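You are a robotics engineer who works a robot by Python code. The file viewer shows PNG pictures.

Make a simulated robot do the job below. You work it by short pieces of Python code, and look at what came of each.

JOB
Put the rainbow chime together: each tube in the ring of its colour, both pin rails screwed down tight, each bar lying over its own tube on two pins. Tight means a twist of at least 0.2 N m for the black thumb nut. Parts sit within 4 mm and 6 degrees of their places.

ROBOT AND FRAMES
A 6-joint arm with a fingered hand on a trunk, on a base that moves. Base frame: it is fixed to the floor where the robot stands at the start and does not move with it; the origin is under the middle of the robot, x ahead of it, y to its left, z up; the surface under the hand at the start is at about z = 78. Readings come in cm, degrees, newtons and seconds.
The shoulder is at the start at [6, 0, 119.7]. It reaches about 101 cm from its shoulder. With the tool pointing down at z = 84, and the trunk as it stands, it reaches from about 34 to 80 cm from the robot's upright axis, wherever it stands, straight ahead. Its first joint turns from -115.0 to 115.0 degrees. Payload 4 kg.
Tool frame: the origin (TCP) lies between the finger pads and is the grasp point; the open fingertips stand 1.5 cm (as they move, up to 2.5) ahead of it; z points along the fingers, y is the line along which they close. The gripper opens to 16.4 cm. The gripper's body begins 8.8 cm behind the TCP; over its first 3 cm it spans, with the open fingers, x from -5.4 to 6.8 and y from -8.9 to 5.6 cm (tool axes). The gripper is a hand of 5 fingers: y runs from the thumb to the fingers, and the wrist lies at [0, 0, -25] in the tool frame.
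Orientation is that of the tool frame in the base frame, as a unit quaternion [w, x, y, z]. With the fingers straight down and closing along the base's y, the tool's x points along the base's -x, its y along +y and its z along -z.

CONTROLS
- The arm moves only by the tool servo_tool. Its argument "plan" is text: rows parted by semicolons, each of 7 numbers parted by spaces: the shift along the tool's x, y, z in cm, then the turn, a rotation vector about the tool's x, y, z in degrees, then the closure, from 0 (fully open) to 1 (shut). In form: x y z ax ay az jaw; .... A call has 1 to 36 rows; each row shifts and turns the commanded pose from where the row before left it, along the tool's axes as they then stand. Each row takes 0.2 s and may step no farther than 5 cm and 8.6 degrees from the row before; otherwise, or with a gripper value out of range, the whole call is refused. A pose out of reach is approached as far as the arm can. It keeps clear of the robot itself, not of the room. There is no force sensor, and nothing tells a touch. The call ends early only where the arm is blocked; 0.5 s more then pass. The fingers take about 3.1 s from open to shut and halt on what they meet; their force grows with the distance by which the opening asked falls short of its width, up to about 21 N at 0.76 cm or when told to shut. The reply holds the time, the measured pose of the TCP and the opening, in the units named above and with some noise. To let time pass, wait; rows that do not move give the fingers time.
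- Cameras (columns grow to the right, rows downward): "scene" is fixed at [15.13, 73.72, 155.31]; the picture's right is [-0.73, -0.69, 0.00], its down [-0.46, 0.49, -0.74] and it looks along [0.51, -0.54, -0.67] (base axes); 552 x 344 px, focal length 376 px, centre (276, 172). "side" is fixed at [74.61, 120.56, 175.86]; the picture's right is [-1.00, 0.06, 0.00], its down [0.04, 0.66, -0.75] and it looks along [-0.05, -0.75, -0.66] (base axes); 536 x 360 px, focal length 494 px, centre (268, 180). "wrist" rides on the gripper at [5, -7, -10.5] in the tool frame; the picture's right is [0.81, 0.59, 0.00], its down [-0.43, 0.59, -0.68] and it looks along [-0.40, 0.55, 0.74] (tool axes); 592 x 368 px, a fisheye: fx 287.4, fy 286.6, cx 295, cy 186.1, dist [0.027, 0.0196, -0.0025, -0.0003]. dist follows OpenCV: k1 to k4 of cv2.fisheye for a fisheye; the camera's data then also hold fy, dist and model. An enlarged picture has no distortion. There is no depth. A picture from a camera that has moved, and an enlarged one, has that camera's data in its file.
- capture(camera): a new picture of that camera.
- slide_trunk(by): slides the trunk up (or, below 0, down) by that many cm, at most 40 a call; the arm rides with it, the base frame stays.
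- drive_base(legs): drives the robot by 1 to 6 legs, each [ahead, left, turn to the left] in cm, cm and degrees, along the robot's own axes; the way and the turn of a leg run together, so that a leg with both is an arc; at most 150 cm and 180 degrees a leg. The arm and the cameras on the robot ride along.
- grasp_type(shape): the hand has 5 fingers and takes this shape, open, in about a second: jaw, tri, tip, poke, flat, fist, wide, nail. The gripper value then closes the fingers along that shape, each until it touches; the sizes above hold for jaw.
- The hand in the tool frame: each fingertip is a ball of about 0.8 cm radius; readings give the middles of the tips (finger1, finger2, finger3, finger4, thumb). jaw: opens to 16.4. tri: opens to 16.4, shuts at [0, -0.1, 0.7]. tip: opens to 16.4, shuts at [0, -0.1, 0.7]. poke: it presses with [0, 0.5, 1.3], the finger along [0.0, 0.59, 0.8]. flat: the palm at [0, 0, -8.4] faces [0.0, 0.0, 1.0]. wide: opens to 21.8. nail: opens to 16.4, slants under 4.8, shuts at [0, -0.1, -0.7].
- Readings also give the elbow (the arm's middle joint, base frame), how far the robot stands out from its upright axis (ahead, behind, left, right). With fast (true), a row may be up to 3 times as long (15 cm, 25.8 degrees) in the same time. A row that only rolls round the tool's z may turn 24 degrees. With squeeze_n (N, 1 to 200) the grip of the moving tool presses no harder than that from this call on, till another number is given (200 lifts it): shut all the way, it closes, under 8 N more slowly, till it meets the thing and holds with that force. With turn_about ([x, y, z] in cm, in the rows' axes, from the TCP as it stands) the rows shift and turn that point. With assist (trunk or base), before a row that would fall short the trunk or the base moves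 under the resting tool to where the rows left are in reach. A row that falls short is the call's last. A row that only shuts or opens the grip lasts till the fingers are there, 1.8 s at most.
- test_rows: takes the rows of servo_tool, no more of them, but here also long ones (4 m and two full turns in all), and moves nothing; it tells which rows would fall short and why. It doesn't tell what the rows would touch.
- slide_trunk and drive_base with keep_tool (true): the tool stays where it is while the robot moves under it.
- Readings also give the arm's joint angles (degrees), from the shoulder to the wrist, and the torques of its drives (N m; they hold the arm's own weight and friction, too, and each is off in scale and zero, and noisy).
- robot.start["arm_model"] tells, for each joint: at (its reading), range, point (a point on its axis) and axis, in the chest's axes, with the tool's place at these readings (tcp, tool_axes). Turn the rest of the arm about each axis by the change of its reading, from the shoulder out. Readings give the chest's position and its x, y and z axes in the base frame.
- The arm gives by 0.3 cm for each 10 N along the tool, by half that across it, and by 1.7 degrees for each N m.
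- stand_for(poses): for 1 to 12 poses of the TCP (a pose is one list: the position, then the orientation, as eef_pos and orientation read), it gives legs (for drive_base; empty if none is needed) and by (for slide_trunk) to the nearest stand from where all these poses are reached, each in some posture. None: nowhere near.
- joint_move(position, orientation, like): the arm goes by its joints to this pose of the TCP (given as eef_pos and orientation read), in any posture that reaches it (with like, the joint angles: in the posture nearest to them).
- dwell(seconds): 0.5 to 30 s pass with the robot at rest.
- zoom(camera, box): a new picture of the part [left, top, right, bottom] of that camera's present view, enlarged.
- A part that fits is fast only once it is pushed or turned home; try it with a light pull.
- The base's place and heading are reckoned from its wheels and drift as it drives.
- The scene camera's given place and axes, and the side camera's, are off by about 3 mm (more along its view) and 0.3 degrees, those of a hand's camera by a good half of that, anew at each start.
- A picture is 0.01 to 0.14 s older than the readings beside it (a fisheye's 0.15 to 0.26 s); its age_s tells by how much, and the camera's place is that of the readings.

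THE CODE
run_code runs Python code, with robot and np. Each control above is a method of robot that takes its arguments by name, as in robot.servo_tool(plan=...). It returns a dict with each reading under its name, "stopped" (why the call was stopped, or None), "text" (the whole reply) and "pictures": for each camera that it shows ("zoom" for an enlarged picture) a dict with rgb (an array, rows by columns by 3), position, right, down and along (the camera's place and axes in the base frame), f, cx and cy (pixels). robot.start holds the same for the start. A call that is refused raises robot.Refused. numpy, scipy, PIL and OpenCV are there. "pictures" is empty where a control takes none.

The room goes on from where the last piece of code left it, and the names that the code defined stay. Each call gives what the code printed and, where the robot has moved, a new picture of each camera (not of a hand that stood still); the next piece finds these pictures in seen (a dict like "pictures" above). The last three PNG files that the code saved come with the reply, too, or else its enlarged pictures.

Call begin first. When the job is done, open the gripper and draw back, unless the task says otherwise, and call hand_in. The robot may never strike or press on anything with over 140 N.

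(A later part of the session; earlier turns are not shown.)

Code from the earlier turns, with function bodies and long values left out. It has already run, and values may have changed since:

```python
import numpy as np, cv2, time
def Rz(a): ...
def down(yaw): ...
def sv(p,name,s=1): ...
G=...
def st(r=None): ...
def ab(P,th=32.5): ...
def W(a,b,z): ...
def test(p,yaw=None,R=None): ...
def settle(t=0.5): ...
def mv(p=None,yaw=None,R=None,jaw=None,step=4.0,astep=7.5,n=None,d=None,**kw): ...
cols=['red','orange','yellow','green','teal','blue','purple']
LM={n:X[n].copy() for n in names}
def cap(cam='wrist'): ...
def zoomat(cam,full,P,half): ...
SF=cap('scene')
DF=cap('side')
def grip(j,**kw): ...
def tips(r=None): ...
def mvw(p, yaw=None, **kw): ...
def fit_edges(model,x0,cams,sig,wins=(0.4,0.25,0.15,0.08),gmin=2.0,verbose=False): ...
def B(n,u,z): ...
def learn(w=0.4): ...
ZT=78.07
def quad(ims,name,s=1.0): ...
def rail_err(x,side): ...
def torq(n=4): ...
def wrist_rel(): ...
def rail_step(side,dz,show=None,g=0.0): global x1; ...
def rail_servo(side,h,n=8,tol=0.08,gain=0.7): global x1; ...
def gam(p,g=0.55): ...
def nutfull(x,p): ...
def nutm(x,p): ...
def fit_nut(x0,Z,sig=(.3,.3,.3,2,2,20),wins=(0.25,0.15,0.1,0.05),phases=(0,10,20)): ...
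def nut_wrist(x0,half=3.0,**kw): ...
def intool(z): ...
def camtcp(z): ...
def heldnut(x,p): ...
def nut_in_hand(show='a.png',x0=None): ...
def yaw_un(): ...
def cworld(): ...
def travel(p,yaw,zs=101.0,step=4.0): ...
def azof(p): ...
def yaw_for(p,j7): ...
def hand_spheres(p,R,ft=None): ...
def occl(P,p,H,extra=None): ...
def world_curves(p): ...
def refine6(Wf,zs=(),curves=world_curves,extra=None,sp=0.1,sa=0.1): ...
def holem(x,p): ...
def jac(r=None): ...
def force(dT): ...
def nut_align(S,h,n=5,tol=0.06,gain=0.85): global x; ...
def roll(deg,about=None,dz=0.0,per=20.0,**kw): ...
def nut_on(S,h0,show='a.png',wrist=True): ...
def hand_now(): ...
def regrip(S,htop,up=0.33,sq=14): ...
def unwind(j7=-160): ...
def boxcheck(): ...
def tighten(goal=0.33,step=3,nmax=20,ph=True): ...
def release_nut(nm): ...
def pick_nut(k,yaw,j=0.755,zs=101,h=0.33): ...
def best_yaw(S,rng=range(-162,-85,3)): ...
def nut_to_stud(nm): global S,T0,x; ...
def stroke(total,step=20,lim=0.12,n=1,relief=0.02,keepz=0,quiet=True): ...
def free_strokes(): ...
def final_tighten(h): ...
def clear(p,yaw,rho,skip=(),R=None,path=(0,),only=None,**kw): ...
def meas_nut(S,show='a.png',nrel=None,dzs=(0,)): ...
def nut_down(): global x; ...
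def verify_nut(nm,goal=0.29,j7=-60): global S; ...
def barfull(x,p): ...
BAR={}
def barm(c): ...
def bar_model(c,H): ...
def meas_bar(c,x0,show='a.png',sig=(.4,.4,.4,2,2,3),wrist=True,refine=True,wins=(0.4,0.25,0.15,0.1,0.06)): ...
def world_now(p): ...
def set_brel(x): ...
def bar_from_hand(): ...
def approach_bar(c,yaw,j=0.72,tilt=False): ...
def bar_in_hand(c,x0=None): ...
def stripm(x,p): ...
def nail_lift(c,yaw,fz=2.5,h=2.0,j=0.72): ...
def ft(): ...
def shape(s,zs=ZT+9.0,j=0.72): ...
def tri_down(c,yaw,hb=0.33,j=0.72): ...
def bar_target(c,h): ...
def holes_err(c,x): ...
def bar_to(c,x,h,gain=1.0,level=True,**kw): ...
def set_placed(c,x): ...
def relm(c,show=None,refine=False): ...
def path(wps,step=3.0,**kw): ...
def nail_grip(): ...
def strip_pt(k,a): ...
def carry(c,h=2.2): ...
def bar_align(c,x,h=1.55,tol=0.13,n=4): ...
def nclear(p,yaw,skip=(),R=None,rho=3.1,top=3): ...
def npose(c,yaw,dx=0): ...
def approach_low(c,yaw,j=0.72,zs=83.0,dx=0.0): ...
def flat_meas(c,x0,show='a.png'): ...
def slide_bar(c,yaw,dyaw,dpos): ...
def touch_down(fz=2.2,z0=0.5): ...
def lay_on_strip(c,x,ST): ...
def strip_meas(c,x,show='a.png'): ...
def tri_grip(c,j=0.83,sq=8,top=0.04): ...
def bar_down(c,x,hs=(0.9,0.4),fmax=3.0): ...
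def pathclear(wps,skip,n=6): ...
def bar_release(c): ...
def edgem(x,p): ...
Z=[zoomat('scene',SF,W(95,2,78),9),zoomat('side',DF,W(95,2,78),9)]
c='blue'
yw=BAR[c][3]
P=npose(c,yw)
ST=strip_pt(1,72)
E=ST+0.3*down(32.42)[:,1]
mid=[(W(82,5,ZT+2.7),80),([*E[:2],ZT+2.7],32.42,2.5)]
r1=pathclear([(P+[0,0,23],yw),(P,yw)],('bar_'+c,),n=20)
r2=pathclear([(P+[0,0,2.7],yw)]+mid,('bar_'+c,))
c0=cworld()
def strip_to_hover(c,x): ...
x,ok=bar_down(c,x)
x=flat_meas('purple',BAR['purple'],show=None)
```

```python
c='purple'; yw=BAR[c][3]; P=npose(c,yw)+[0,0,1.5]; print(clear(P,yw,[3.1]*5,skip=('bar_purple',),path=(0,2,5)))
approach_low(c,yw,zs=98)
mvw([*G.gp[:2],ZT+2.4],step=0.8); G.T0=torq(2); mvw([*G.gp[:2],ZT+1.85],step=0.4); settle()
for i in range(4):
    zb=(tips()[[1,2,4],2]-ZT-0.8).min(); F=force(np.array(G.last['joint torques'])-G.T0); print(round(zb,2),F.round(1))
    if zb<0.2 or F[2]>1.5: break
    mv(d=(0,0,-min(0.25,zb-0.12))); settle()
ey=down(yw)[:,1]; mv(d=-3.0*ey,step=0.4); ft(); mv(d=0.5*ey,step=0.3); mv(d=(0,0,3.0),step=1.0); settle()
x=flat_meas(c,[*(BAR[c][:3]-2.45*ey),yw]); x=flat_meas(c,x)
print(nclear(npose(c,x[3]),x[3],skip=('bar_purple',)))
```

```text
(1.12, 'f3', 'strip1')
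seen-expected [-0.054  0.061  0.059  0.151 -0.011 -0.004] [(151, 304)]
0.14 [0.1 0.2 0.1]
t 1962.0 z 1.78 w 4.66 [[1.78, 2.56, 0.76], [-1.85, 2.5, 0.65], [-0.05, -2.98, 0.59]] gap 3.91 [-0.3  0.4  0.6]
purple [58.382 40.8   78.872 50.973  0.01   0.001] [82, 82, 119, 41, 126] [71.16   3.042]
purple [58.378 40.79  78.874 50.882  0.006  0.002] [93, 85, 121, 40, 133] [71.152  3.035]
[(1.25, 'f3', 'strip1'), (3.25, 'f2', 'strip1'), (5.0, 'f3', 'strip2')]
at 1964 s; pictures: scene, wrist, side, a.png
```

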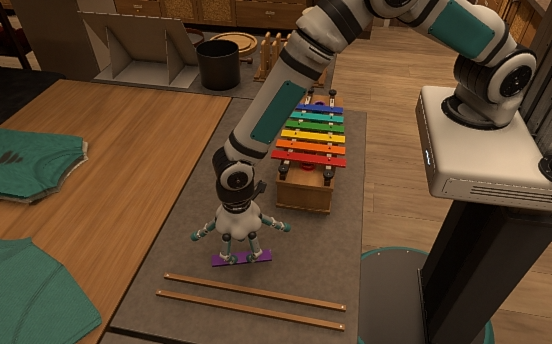

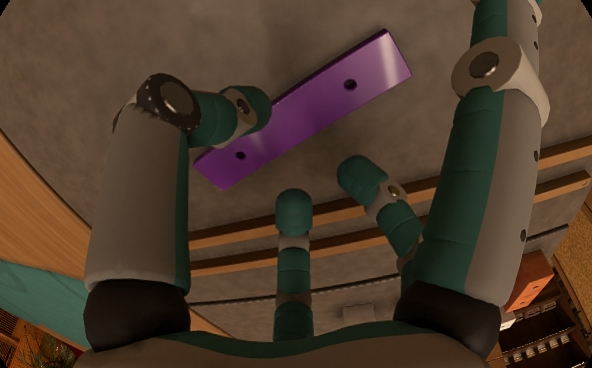

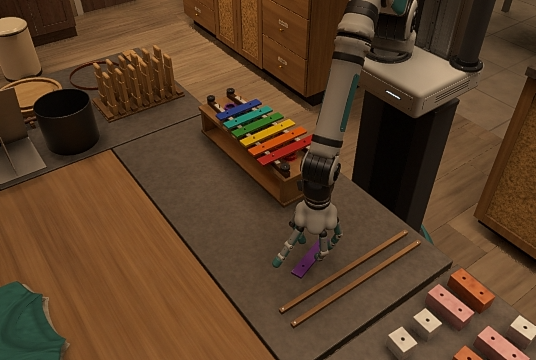

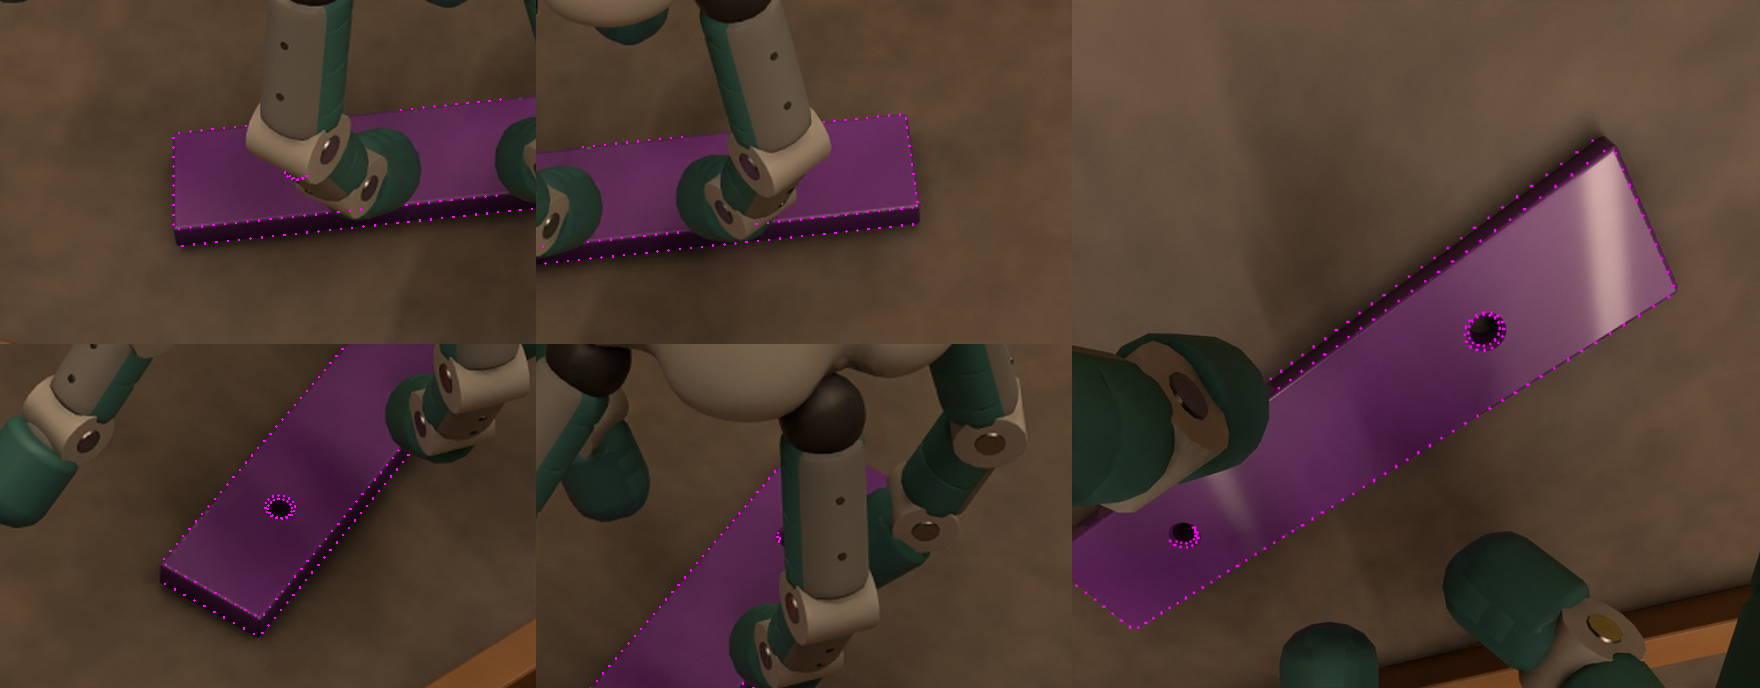

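```python
yw=BAR[c][3]; ST=strip_pt(1,72); E=ST+0.3*down(32.42)[:,1]
shape('nail')
approach_low(c,yw,zs=85)
touch_down(); nail_grip()
c0=cworld()
path([([*c0[:2],ZT+2.7],yw,0.8),([*E[:2],ZT+2.7],32.42,2.0)]); ft()
assert G.last['gripper_width']>2.8
G.b_c=np.array([0,-0.3,-0.72]); G.b_R=down(0).T
mvw([*E[:2],79.19+0.7],step=0.5); ft()
x=relm(c,'a.png'); print(ab(x[:3]),ab(ST)); st()
P,y2=bar_target(c,0.0); print(clear(P+0.25*down(y2)[:,1],y2,[3.0]*5,skip=('bar_purple','bar_blue'),path=(0,1,2)))
```

```text
nail 4.66 [[11.23, -3.68, -1.03], [1.83, 2.53, -0.67], [-1.69, 2.48, -0.62], [-11.18, -3.66, -1.05], [0.0, -3.09, -0.8]]
seen-expected [ 0.072  0.002 -0.007  0.173 -0.006 -0.003] [(136, 304)]
  z 0.64 [ 0.1 -0.1 -0.2]
  z 0.44 [ 0.1 -0.  -0.2]
  z 0.29 [ 0.1 -0.1  0. ]
  z 0.25 [ 0.1 -0.1 -0.1]
  z 0.12 [ 0.1 -0.1 -0.2]
  z 0.12 [ 0.1 -0.1  0. ]
  z -0.01 [0.2 0.2 0.7]
  z -0.02 [0.1 0.1 1.9]
  z -0.01 [-0.  -0.9  5.8]
t 1992.0 z -0.06 w 3.28 [[1.3, 1.74, -0.75], [-1.29, 1.83, -0.78], [-0.04, -2.53, -0.81]] gap 2.71 [0.7 0.1 4.1]
t 1994.2 z 2.75 w 3.1 [[1.3, 1.74, -0.75], [-1.23, 1.74, -0.68], [-0.04, -2.53, -0.81]] gap 2.67 [ 0.1 -0.2 -3.1]
t 1994.9 z 1.82 w 3.12 [[1.3, 1.74, -0.75], [-1.33, 1.82, -0.81], [-0.04, -2.53, -0.81]] gap 2.71 [-0.1 -0.1 -4.4]
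t 1994.9 [54.6  48.23 80.71 32.89 -6.38 -4.7 ] [20, 105, 106, 28, 128] in hand [ 0.22 -0.33 -0.74] [-0.1 -6.4 -4.6] w 3.12
[71.963 11.338] [72.    11.406]
t 1994.9 pos [54.55 48.37 79.85] yaw 32.63 tilt 0.26 w 3.12 J [-35.1, 60.1, 0.0, 80.5, 0.0, 39.4, -54.2] T [-0.24, -26.23, -0.07, -6.91, -0.1, 0.09, 0.06] 
(0.5, 'f3', 'railF')
at 1995 s; pictures: scene, wrist, side, a.png
```

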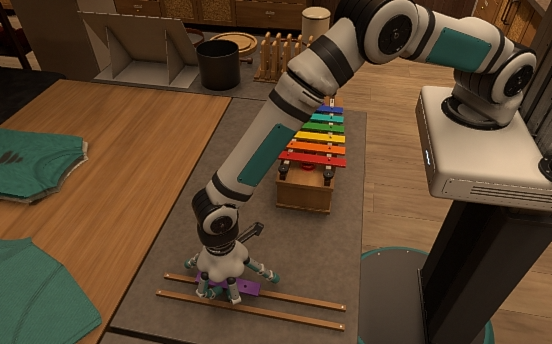

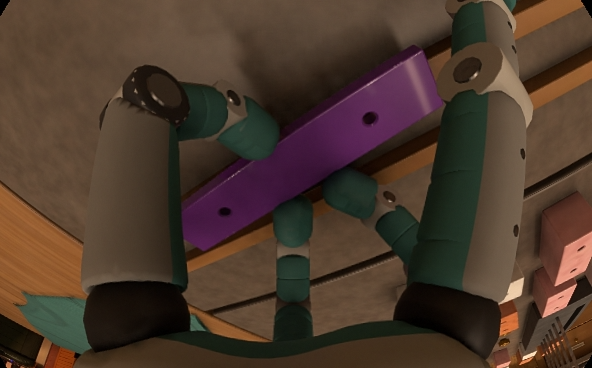

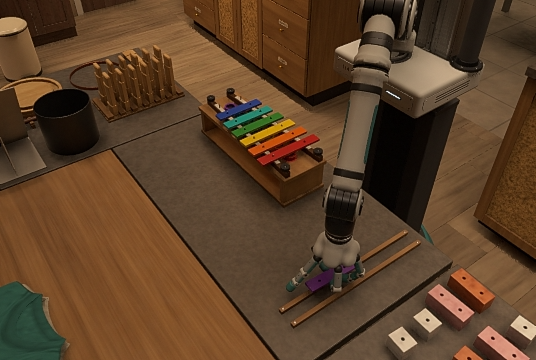

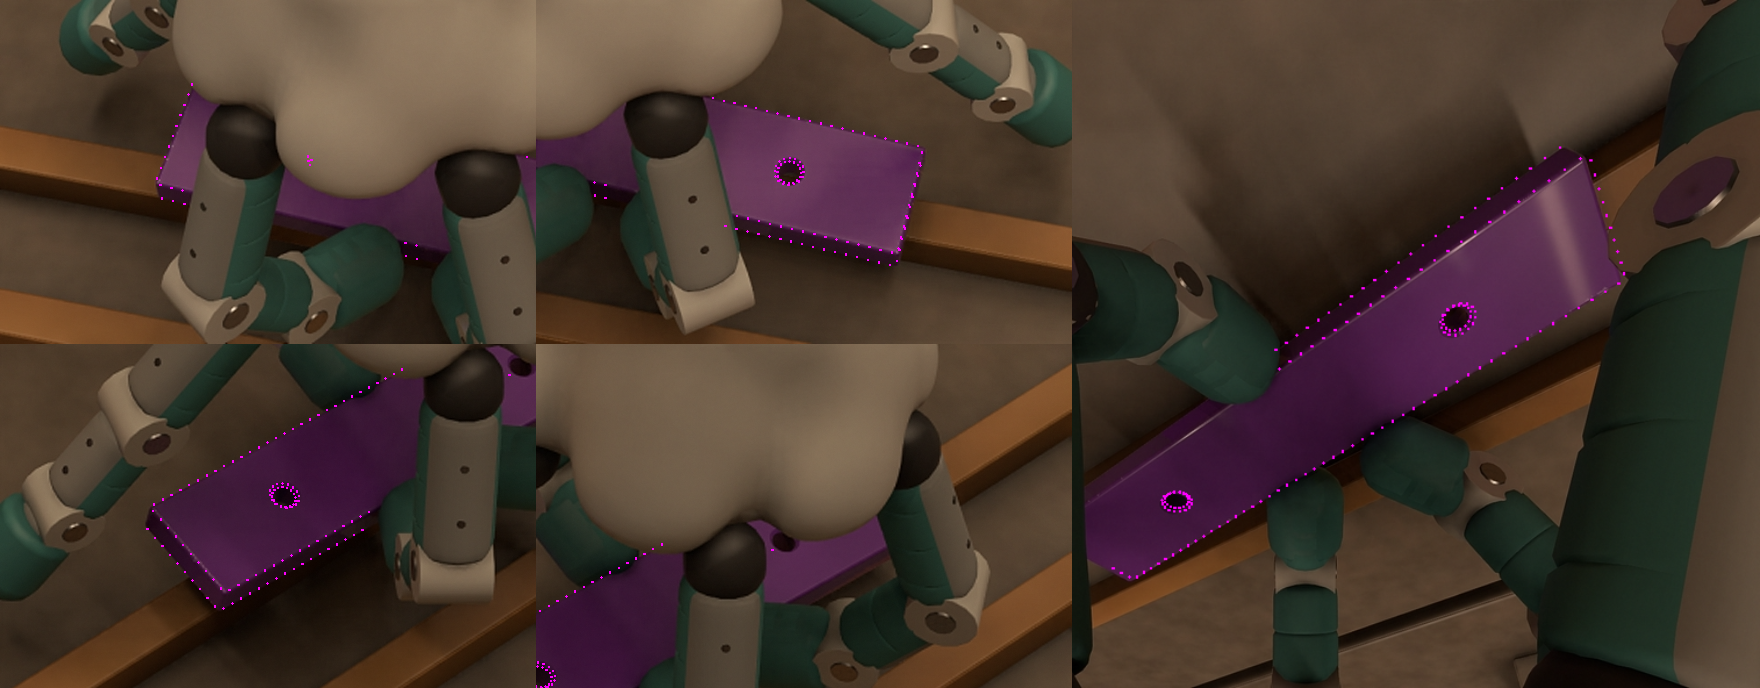

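```python
mv(d=(0,0,-0.62),step=0.32); ft(); grip(0.72); ft(); mv(d=(0,0,3.0),step=1.0); settle()
x=strip_meas(c,x,'b.png')
shape('tri')
tri_down(c,x[3],hb=0.2)
x,q=meas_bar(c,BAR[c][:6],refine=False,sig=(.4,.4,.2,2,1,4),show=None); print(x,q); set_brel(x); print(G.b_c)
x=tri_grip(c,top=0.08)
carry(c)
x=relm(c,None,refine=True); print(holes_err(c,x).tolist())
x=bar_align(c,x)
```

```text
t 1995.6 z 1.38 w 3.16 [[1.36, 1.67, -0.77], [-1.28, 1.72, -0.88], [-0.04, -2.53, -0.81]] gap 2.62 [ 0.7 -0.5 -1.2]
t 1997.1 z 1.28 w 4.74 [[1.88, 2.45, -0.8], [-1.77, 2.38, -0.83], [-0.03, -3.22, -0.73]] gap 4.04 [ 0.1  0.1 -3.1]
[54.507 48.077 79.987 33.314  0.     1.036] [32, 118, 127, 55] [-0.197 -0.145]
tri 4.59 [[11.28, -3.73, -1.12], [1.83, 2.42, 0.56], [-1.83, 2.38, 0.56], [-10.82, -3.5, -0.68], [0.0, -3.1, 0.69]]
seen-expected [-0.078 -0.009  0.036 -0.102 -0.009 -0.005] [(171, 304)]
t 2011.7 z 2.02 w 4.59 [[1.83, 2.42, 0.56], [-1.77, 2.48, 0.55], [0.0, -3.1, 0.69]] gap 3.95 [ 0.   0.1 -0.2]
tips z over bar bottom [0.308 0.306 0.19 ] y [ 2.746  2.815 -2.77 ]
[54.499 48.114 80.052 33.263  0.027  0.274] [48, 108, 131, 49, 189]
[-0.008 -0.232 -0.023]
pre [-0.01 -0.23 -0.01]
t 2015.5 z 2.05 w 3.28 [[1.27, 1.91, 0.63], [-1.44, 2.0, 0.55], [-0.01, -2.17, 0.59]] gap 2.52 [ 0.1 -0.  -0.9]
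t 2016.2 z 2.66 w 3.29 [[1.27, 1.91, 0.63], [-1.35, 1.97, 0.56], [-0.01, -2.17, 0.59]] gap 2.51 [ 0.1  0.2 -0.6]
t 2016.2 [54.46 48.11 80.64 33.1  -0.38  0.87] [31, 97, 128, 47, 136] in hand [ 0.04 -0.06  0.01] [-0.3 -0.6  1.1] w 3.29
t 2017.2 z 2.63 w 3.29 [[1.27, 1.91, 0.63], [-1.35, 1.97, 0.56], [-0.01, -2.17, 0.59]] gap 2.51 [-0.  -0.  -0.8]
t 2017.2 [54.45 48.07 80.66 33.06 -0.16  0.47] [30, 101, 140, 55, 136] in hand [ 0.07 -0.09 -0.04] [-0.4 -0.4  0.7] w 3.29
w 3.27
t 2027.2 [ 78.6  -12.71  93.37  32.66  -0.09   0.2 ] [74, 91, 107, 46, 156] in hand [-0.02 -0.15 -0.01] [-0.3 -0.1  0.2] w 3.17
[[0.31, -0.23, 2.08], [0.25, -0.24, 2.06]]
t 2028.4 [ 78.26 -12.62  92.85  32.69  -0.14   0.12] [75, 88, 107, 47, 159] in hand [-0.04 -0.13  0.01] [-0.3 -0.1  0.2] w 3.17
[[0.09, 0.03, 1.56], [0.03, 0.02, 1.54]]
at 2028 s; pictures: scene, wrist, side, b.png, a.png
```

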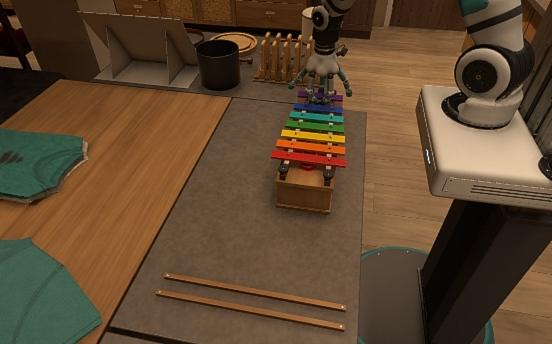

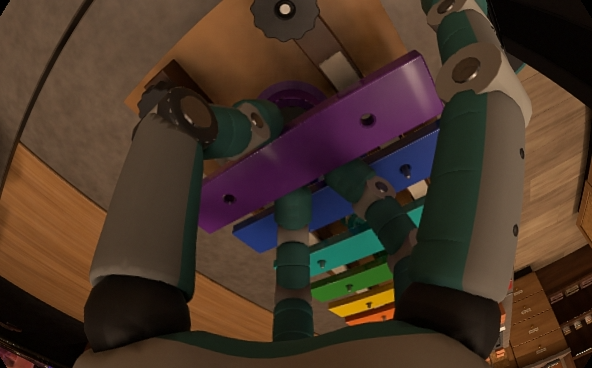

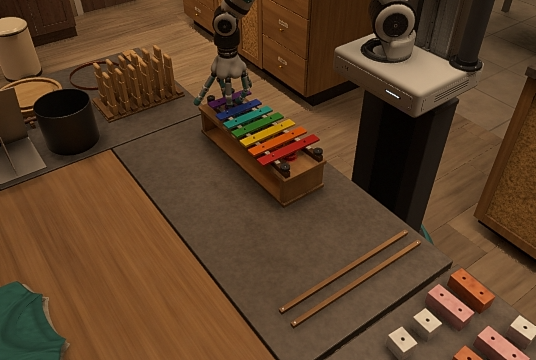

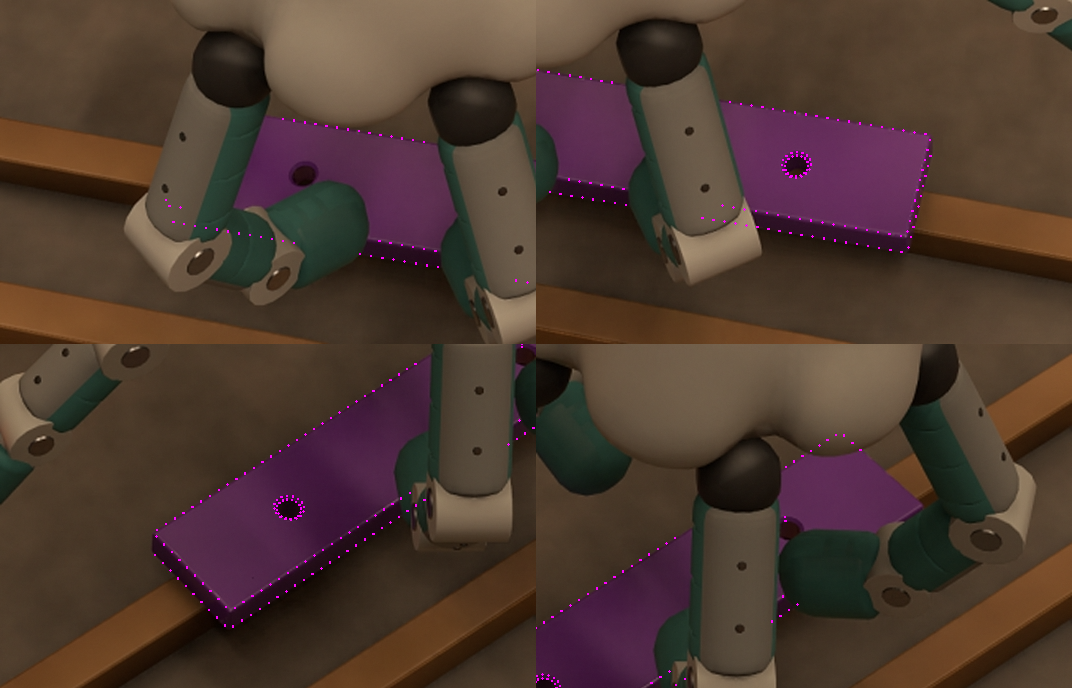

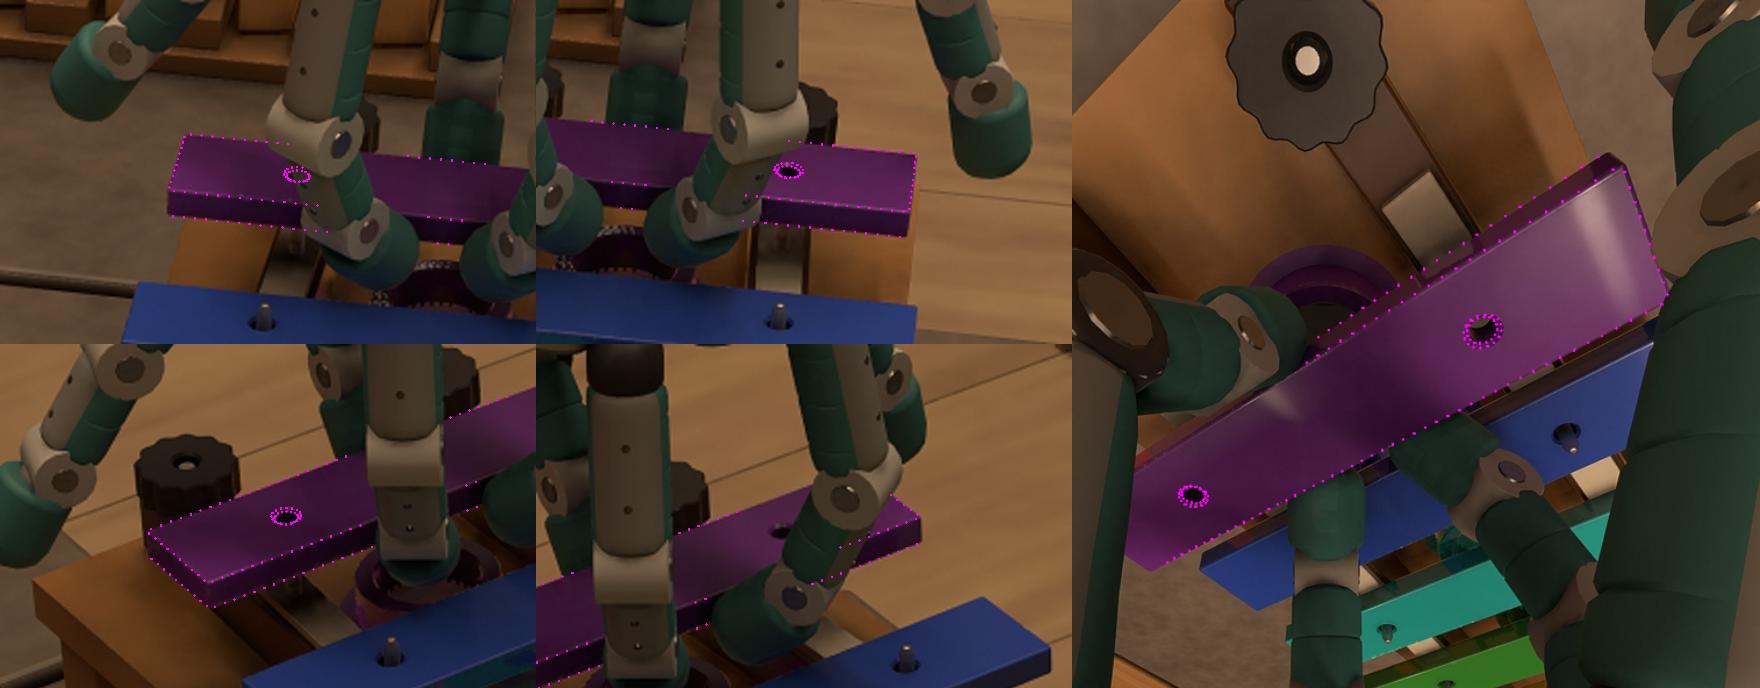

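```python
x,ok=bar_down(c,x); print(ok)
if ok: bar_release(c)
```

```text
t 2029.7 [ 78.26 -12.62  92.14  32.7   -0.14   0.06] [71, 82, 110, 46, 156] in hand [-0.03 -0.14  0.01] [-0.3 -0.2  0.1] w 3.17
   F [-0.  -0.  -0.3] dT [ 0.19  0.03 -0.03  0.  ] [[0.09, 0.03, 0.86], [0.03, 0.01, 0.84]]
t 2031.0 [ 78.23 -12.7   91.68  32.58  -0.13   0.01] [70, 76, 112, 45, 159] in hand [-0.05 -0.08  0.08] [-0.5 -0.1  0.2] w 3.1
   F [-0.1  0.1  0.5] dT [ 0.35 -0.01 -0.07  0.01] [[0.02, -0.03, 0.4], [-0.04, -0.03, 0.38]]
True
t 2033.0 z 13.80 w 3.91 [[1.63, 2.21, 0.6], [-1.6, 2.17, 0.61], [-0.1, -2.69, 0.69]] gap 3.28 [ 0.1 -0.3  1.4]
purple [ 78.244 -12.709  91.339  32.938  -0.081  -0.233] [124, 123, 141, 102, 126] [[0.02, -0.02, 0.05], [-0.04, -0.07, 0.04]]
at 2035 s; pictures: scene, wrist, side, b.png, c.png
```

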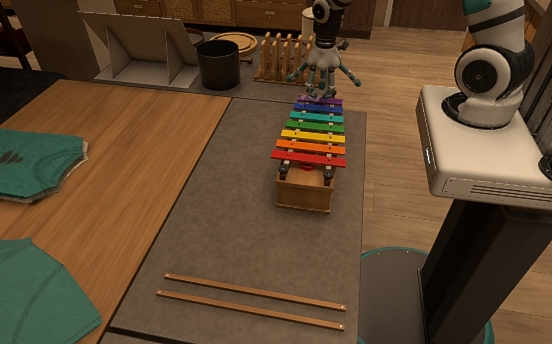

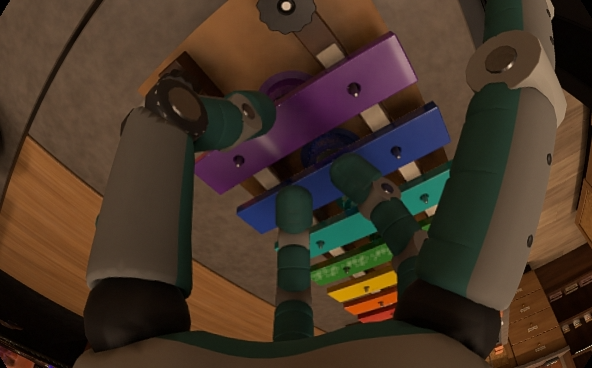

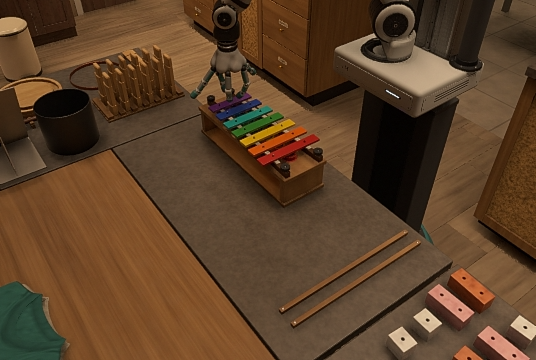

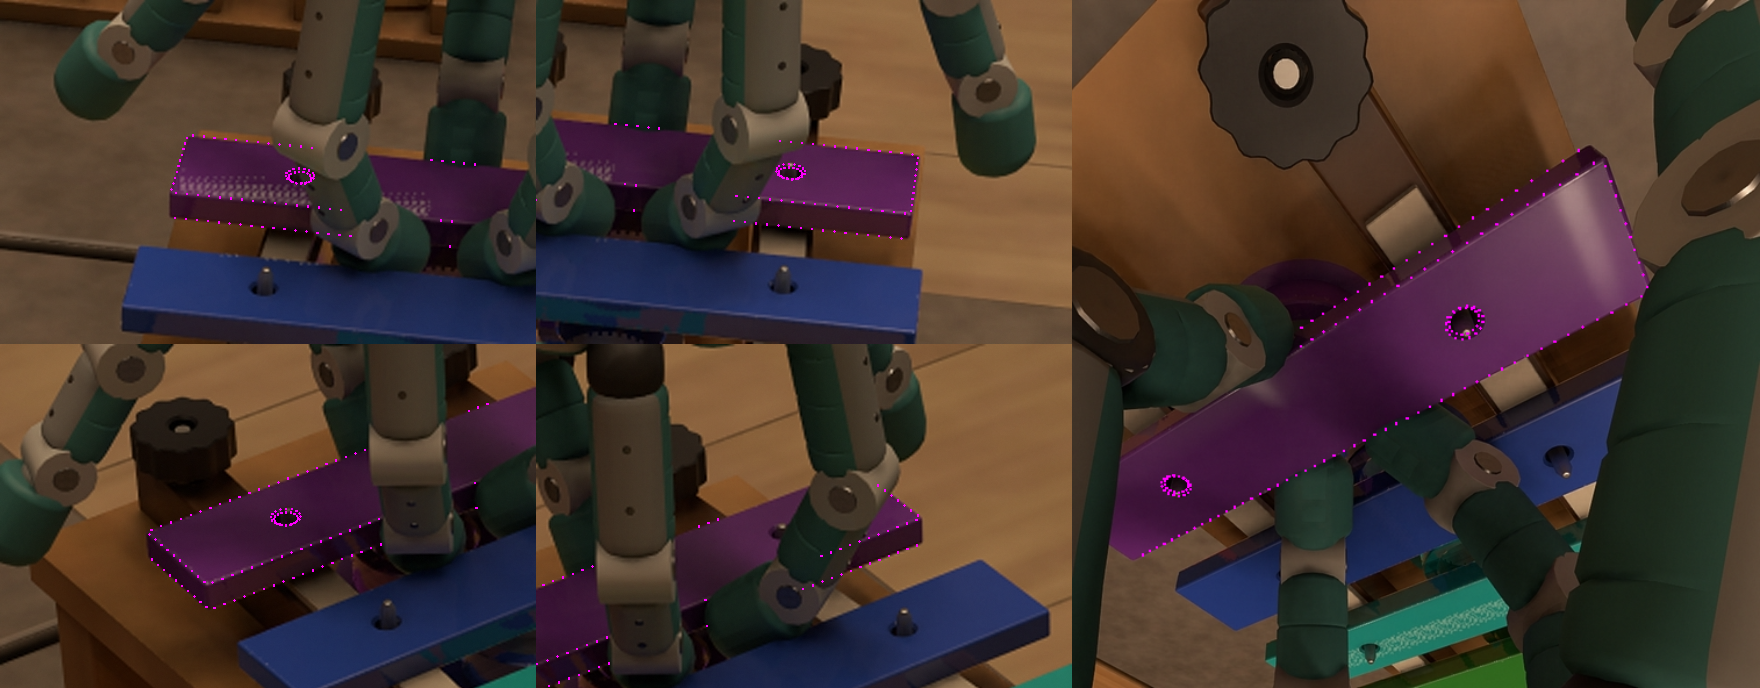

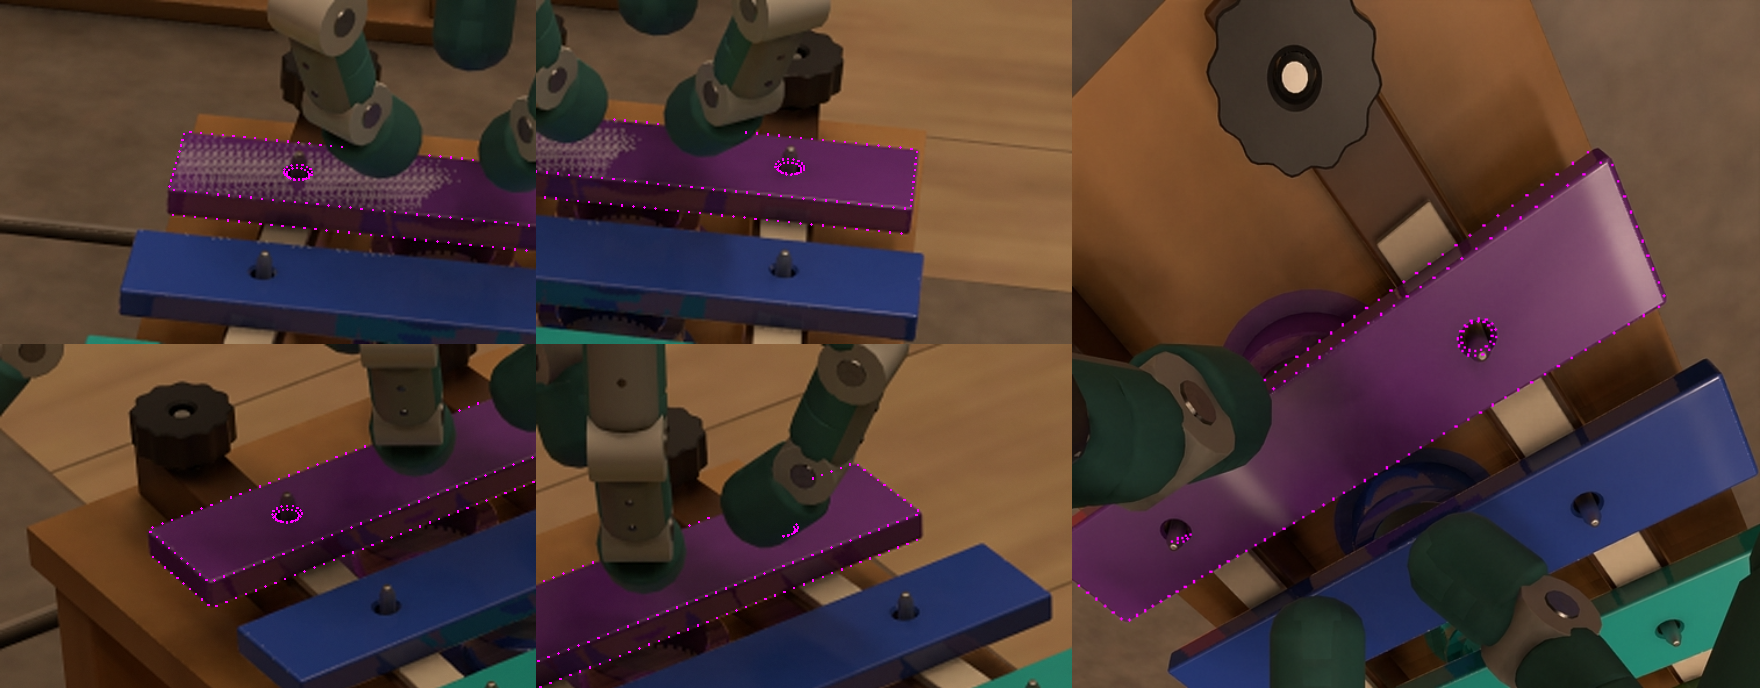

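```python
mv(d=(0,0,104-cworld()[2]),step=3); grip(0.0,squeeze_n=200); settle()
mvw(W(60,-30,108),yaw=33); settle()
wv=cap()
mvw(W(58,8,112),yaw=33); settle(5); st()
for c in cols:
    P,yw=bar_target(c,0); x,q=meas_bar(c,np.array([*P,yw,0,0]),refine=False,wrist=False,show=None)
    print(c,'centre vs ring %.2f'%np.linalg.norm(x[:2]-LM['ring_'+c][:2]),'z %.2f'%x[2],'dyaw %.1f pitch %.1f roll %.1f'%(x[3]-yw,x[4],x[5]),holes_err(c,x).tolist(),q)
try: boxcheck()
except Exception as e: print('boxcheck',e)
Z=[zoomat('scene',SF,B(0,6,0),15),zoomat('side',DF,B(0,0,-2),17)]
sv(np.hstack([z['rgb'][:344,:536] for z in Z]),'a.png',1.7)
Z=[zoomat('scene',SF,B(0,18,2),5.5),zoomat('scene',SF,B(0,-17,2),5.5),zoomat('side',DF,B(0,18,2),6),zoomat('side',DF,B(0,-18,2),6)]
quad([z['rgb'] for z in Z],'b.png',1.4)
sv(wv['rgb'],'c.png',2)
```

```text
t 2049.1 pos [ 44.59  37.54 112.06] yaw 33.24 tilt 0.23 w 16.4 J [-41.6, 11.2, 0.0, 108.1, 0.0, 60.7, -48.2] T [-0.36, -14.67, -0.15, -8.51, -0.08, 0.14, 0.08] 
Traceback (most recent call last):
  File "code148", line 6, in <module>
    P,yw=bar_target(c,0); x,q=meas_bar(c,np.array([*P,yw,0,0]),refine=False,wrist=False,show=None)
                              ~~~~~~~~^^^^^^^^^^^^^^^^^^^^^^^^^^^^^^^^^^^^^^^^^^^^^^^^^^^^^^^^^^^^
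  File "code98", line 13, in meas_bar
    zw=zoomat('wrist',Wf,x0[:3]+2.0*ex,6.0)
  File "code20", line 15, in zoomat
    z=fix(robot.zoom(camera=cam,box=[float(round(b,1)) for b in box])['pictures']['zoom'],cam)
          ~~~~~~~~~~^^^^^^^^^^^^^^^^^^^^^^^^^^^^^^^^^^^^^^^^^^^^^^^^^
Refused: -125.5 is not a number from 0 to 368
at 2049 s; pictures: scene, wrist, side
```

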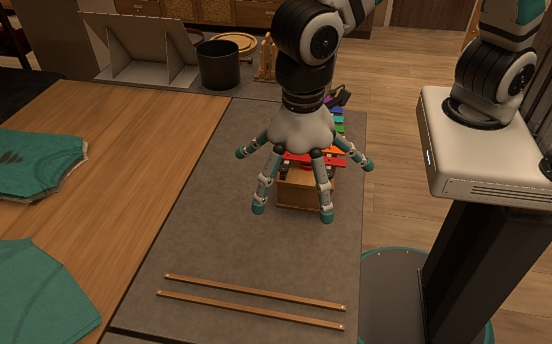

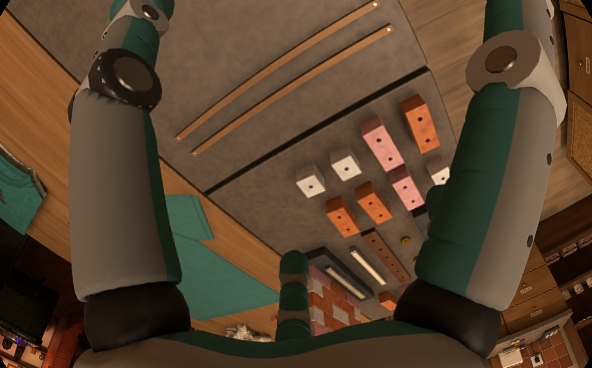

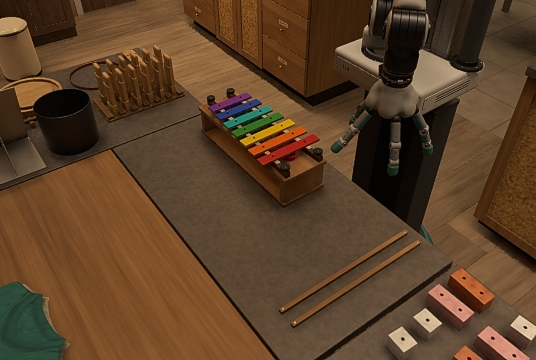

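```python
mvw(W(80,-12,112),yaw=33); mvw(W(83,-40,112),yaw=33); settle()
def fixed_bar(c):
    P,yw=bar_target(c,0); x0=np.array([*P,yw,0,0]); R0=Rz(yw)
    Z=[zoomat(cam,F,P+k*4.2*R0[:,0],4.6) for cam,F in (('scene',SF),('side',DF)) for k in (1,-1)]
    return fit_edges(barm(c),x0,Z,(.4,.4,.4,2,2,3),(0.3,0.2,0.1,0.06)),yw
for c in cols:
    (x,q),yw=fixed_bar(c)
    print(c,'centre vs ring %.2f'%np.linalg.norm(x[:2]-LM['ring_'+c][:2]),'z %.2f'%x[2],'dyaw %.1f pitch %.1f roll %.1f'%(x[3]-yw,x[4],x[5]),holes_err(c,x).tolist(),[a for a,b in q])
try: boxcheck()
except Exception as e: print('boxcheck',e)
Z=[zoomat('scene',SF,B(0,6,0),15),zoomat('side',DF,B(0,0,-2),17)]
sv(np.hstack([z['rgb'][:344,:536] for z in Z]),'a.png',1.7)
Z=[zoomat('scene',SF,B(0,18,2),5.5),zoomat('scene',SF,B(0,-17,2),5.5),zoomat('side',DF,B(0,18,2),6),zoomat('side',DF,B(0,-18,2),6)]
quad([z['rgb'] for z in Z],'b.png',1.4)
sv(np.hstack([wv['rgb'],cap()['rgb']]),'c.png',1.5)
```

```text
red centre vs ring 0.11 z 91.36 dyaw -0.3 pitch -0.0 roll -0.1 [[0.08, -0.05, 0.06], [-0.03, 0.02, 0.06]] [138, 136, 155, 149]
orange centre vs ring 0.08 z 91.32 dyaw 0.1 pitch -0.2 roll -0.3 [[0.1, 0.02, 0.04], [-0.0, 0.0, 0.01]] [138, 138, 158, 150]
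yellow centre vs ring 0.04 z 91.34 dyaw 0.7 pitch -0.0 roll -0.3 [[0.01, 0.13, 0.05], [-0.08, 0.02, 0.04]] [141, 138, 158, 151]
green centre vs ring 0.03 z 91.35 dyaw 0.8 pitch -0.2 roll -0.1 [[0.03, 0.15, 0.07], [-0.05, 0.02, 0.04]] [137, 141, 156, 149]
teal centre vs ring 0.02 z 91.32 dyaw 0.3 pitch -0.1 roll -0.2 [[0.07, 0.11, 0.04], [-0.01, 0.06, 0.02]] [144, 144, 159, 153]
blue centre vs ring 0.10 z 91.35 dyaw 0.5 pitch -0.1 roll -0.2 [[0.05, 0.02, 0.06], [-0.01, -0.06, 0.05]] [140, 141, 167, 153]
purple centre vs ring 0.16 z 91.31 dyaw 0.4 pitch -0.1 roll -0.2 [[0.01, -0.05, 0.02], [-0.05, -0.1, 0.01]] [148, 146, 169, 162]
box [array([0.03, 0.01]), [29, 26], array([-0.42,  0.64]), [10, 9]]
at 2054 s; pictures: scene, wrist, side, a.png, b.png, c.png
```

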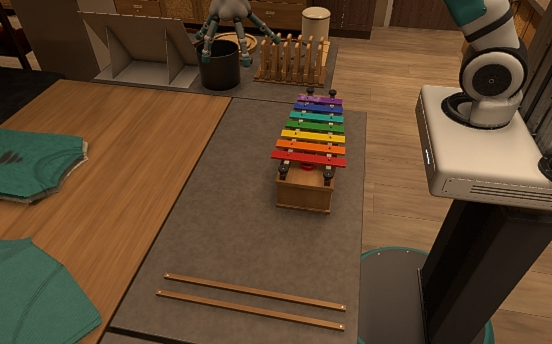

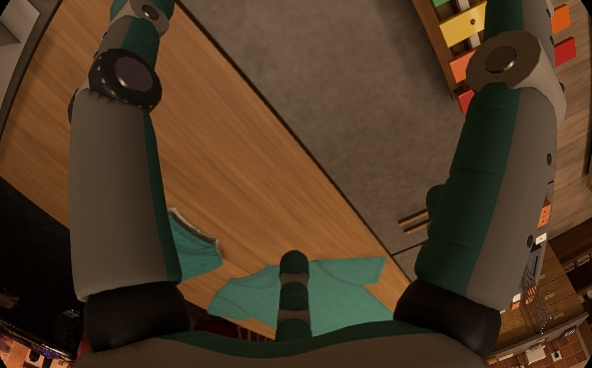

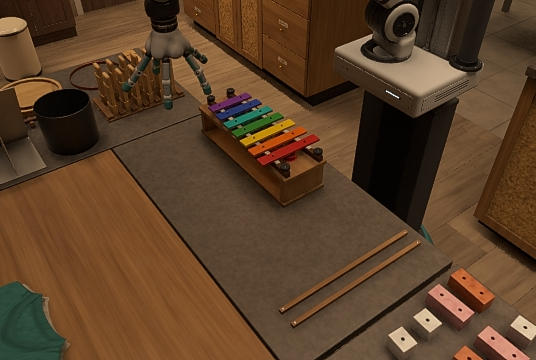

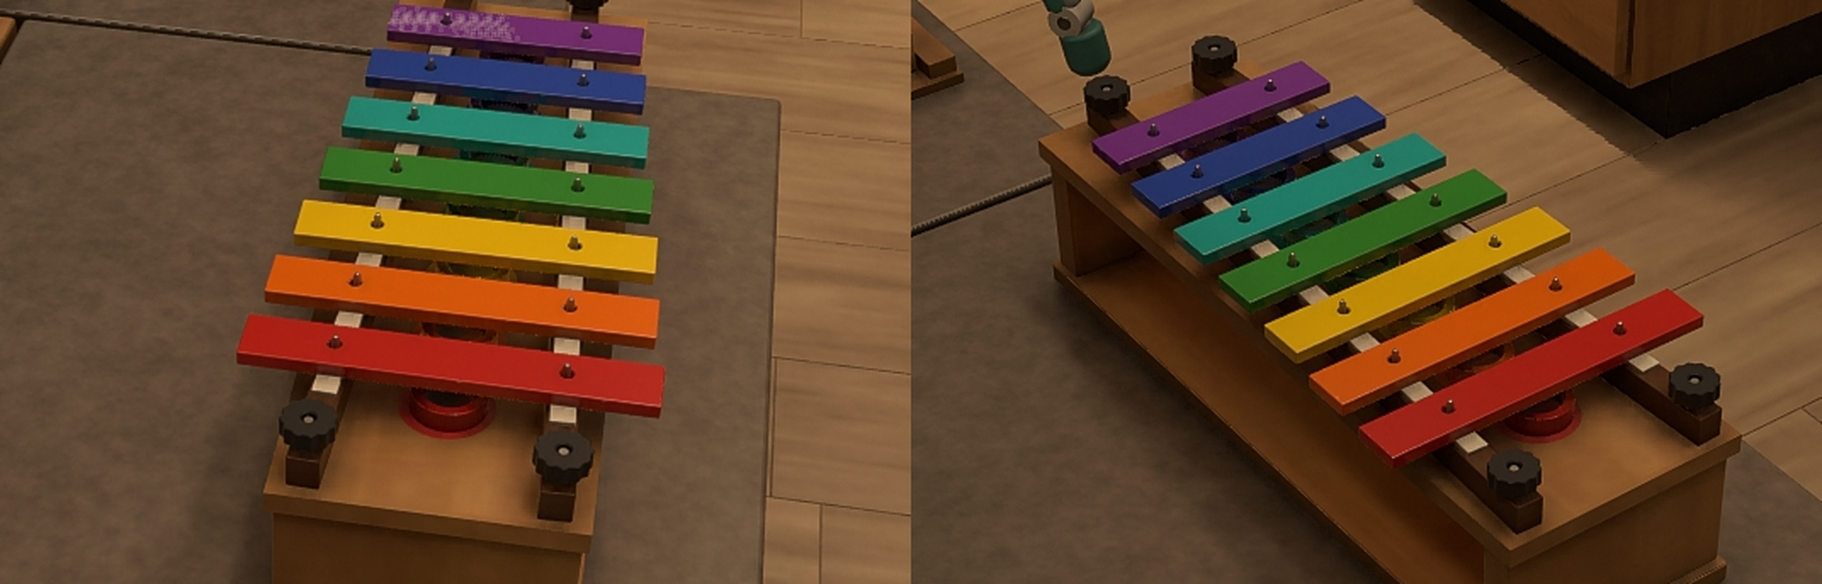

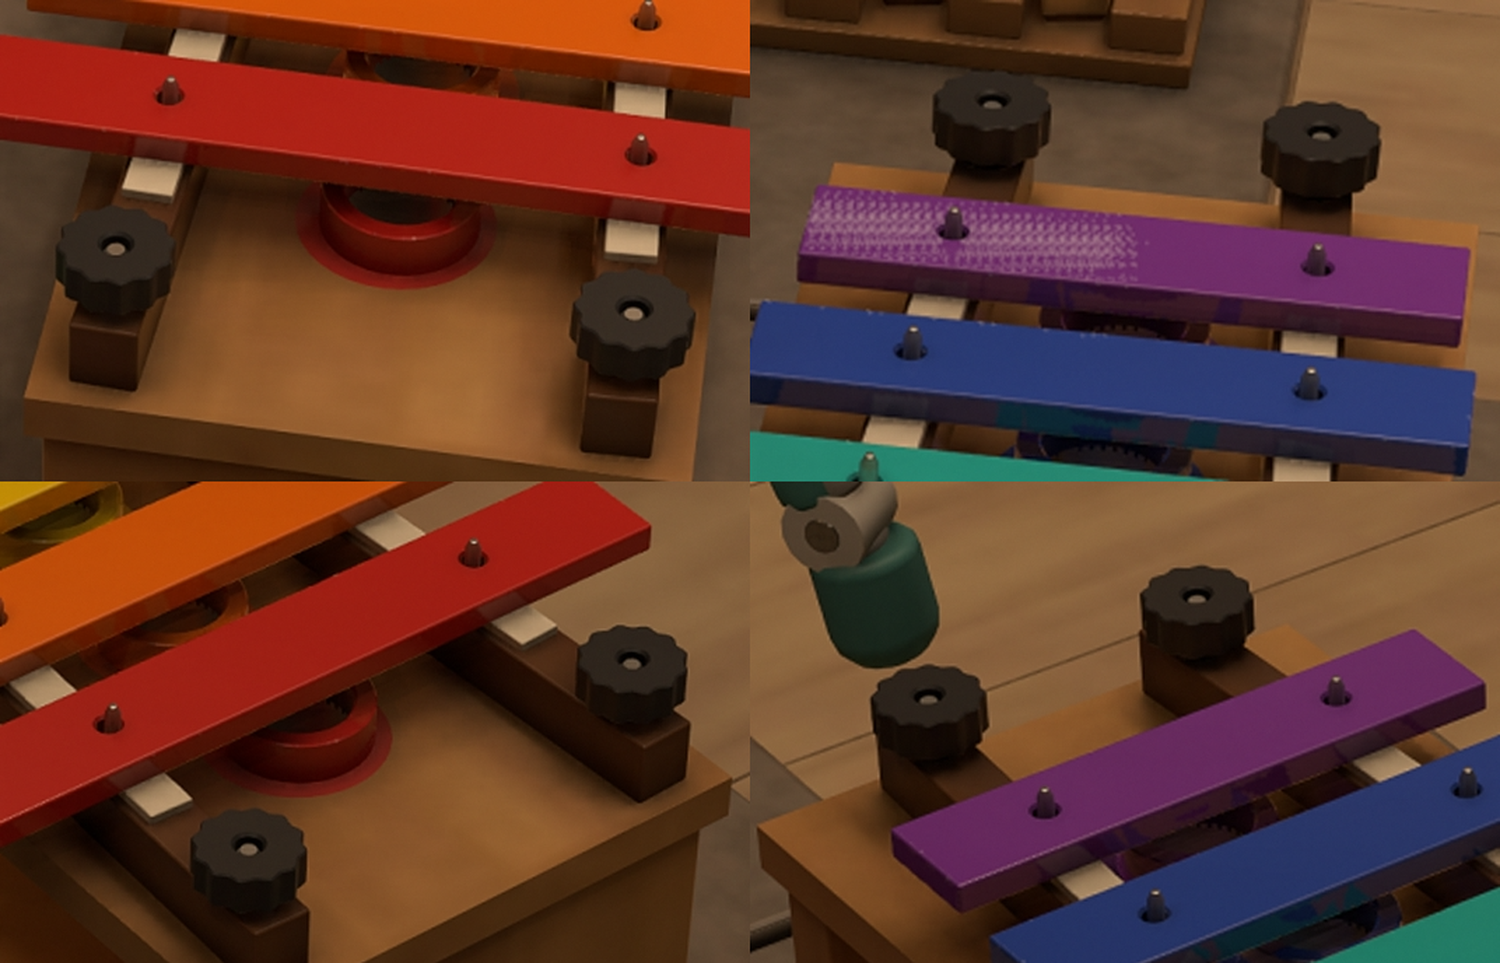

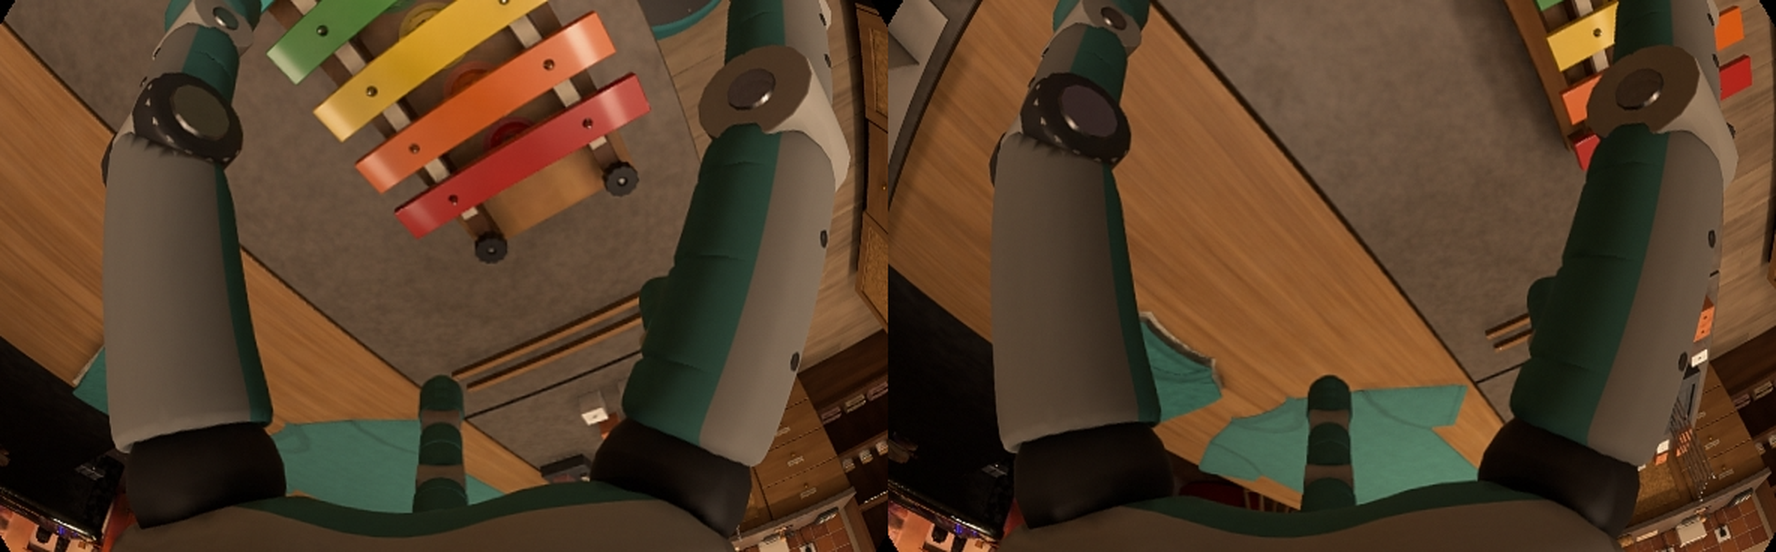

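```python
mvw(W(80,-12,114),yaw=33); mvw(W(62,12,116),yaw=33); settle(2); st()
sv(zoomat('side',DF,B(0,0,-2),17)['rgb'],'a.png',1.6)
```

```text
t 2060.2 pos [ 45.96  43.27 115.91] yaw 33.10 tilt 0.26 w 16.4 J [-41.8, 17.8, 0.0, 93.5, 0.0, 68.8, -48.0] T [-0.3, -17.24, -0.09, -8.94, -0.09, 0.13, 0.08]
at 2060 s; pictures: scene, wrist, side, a.png
```

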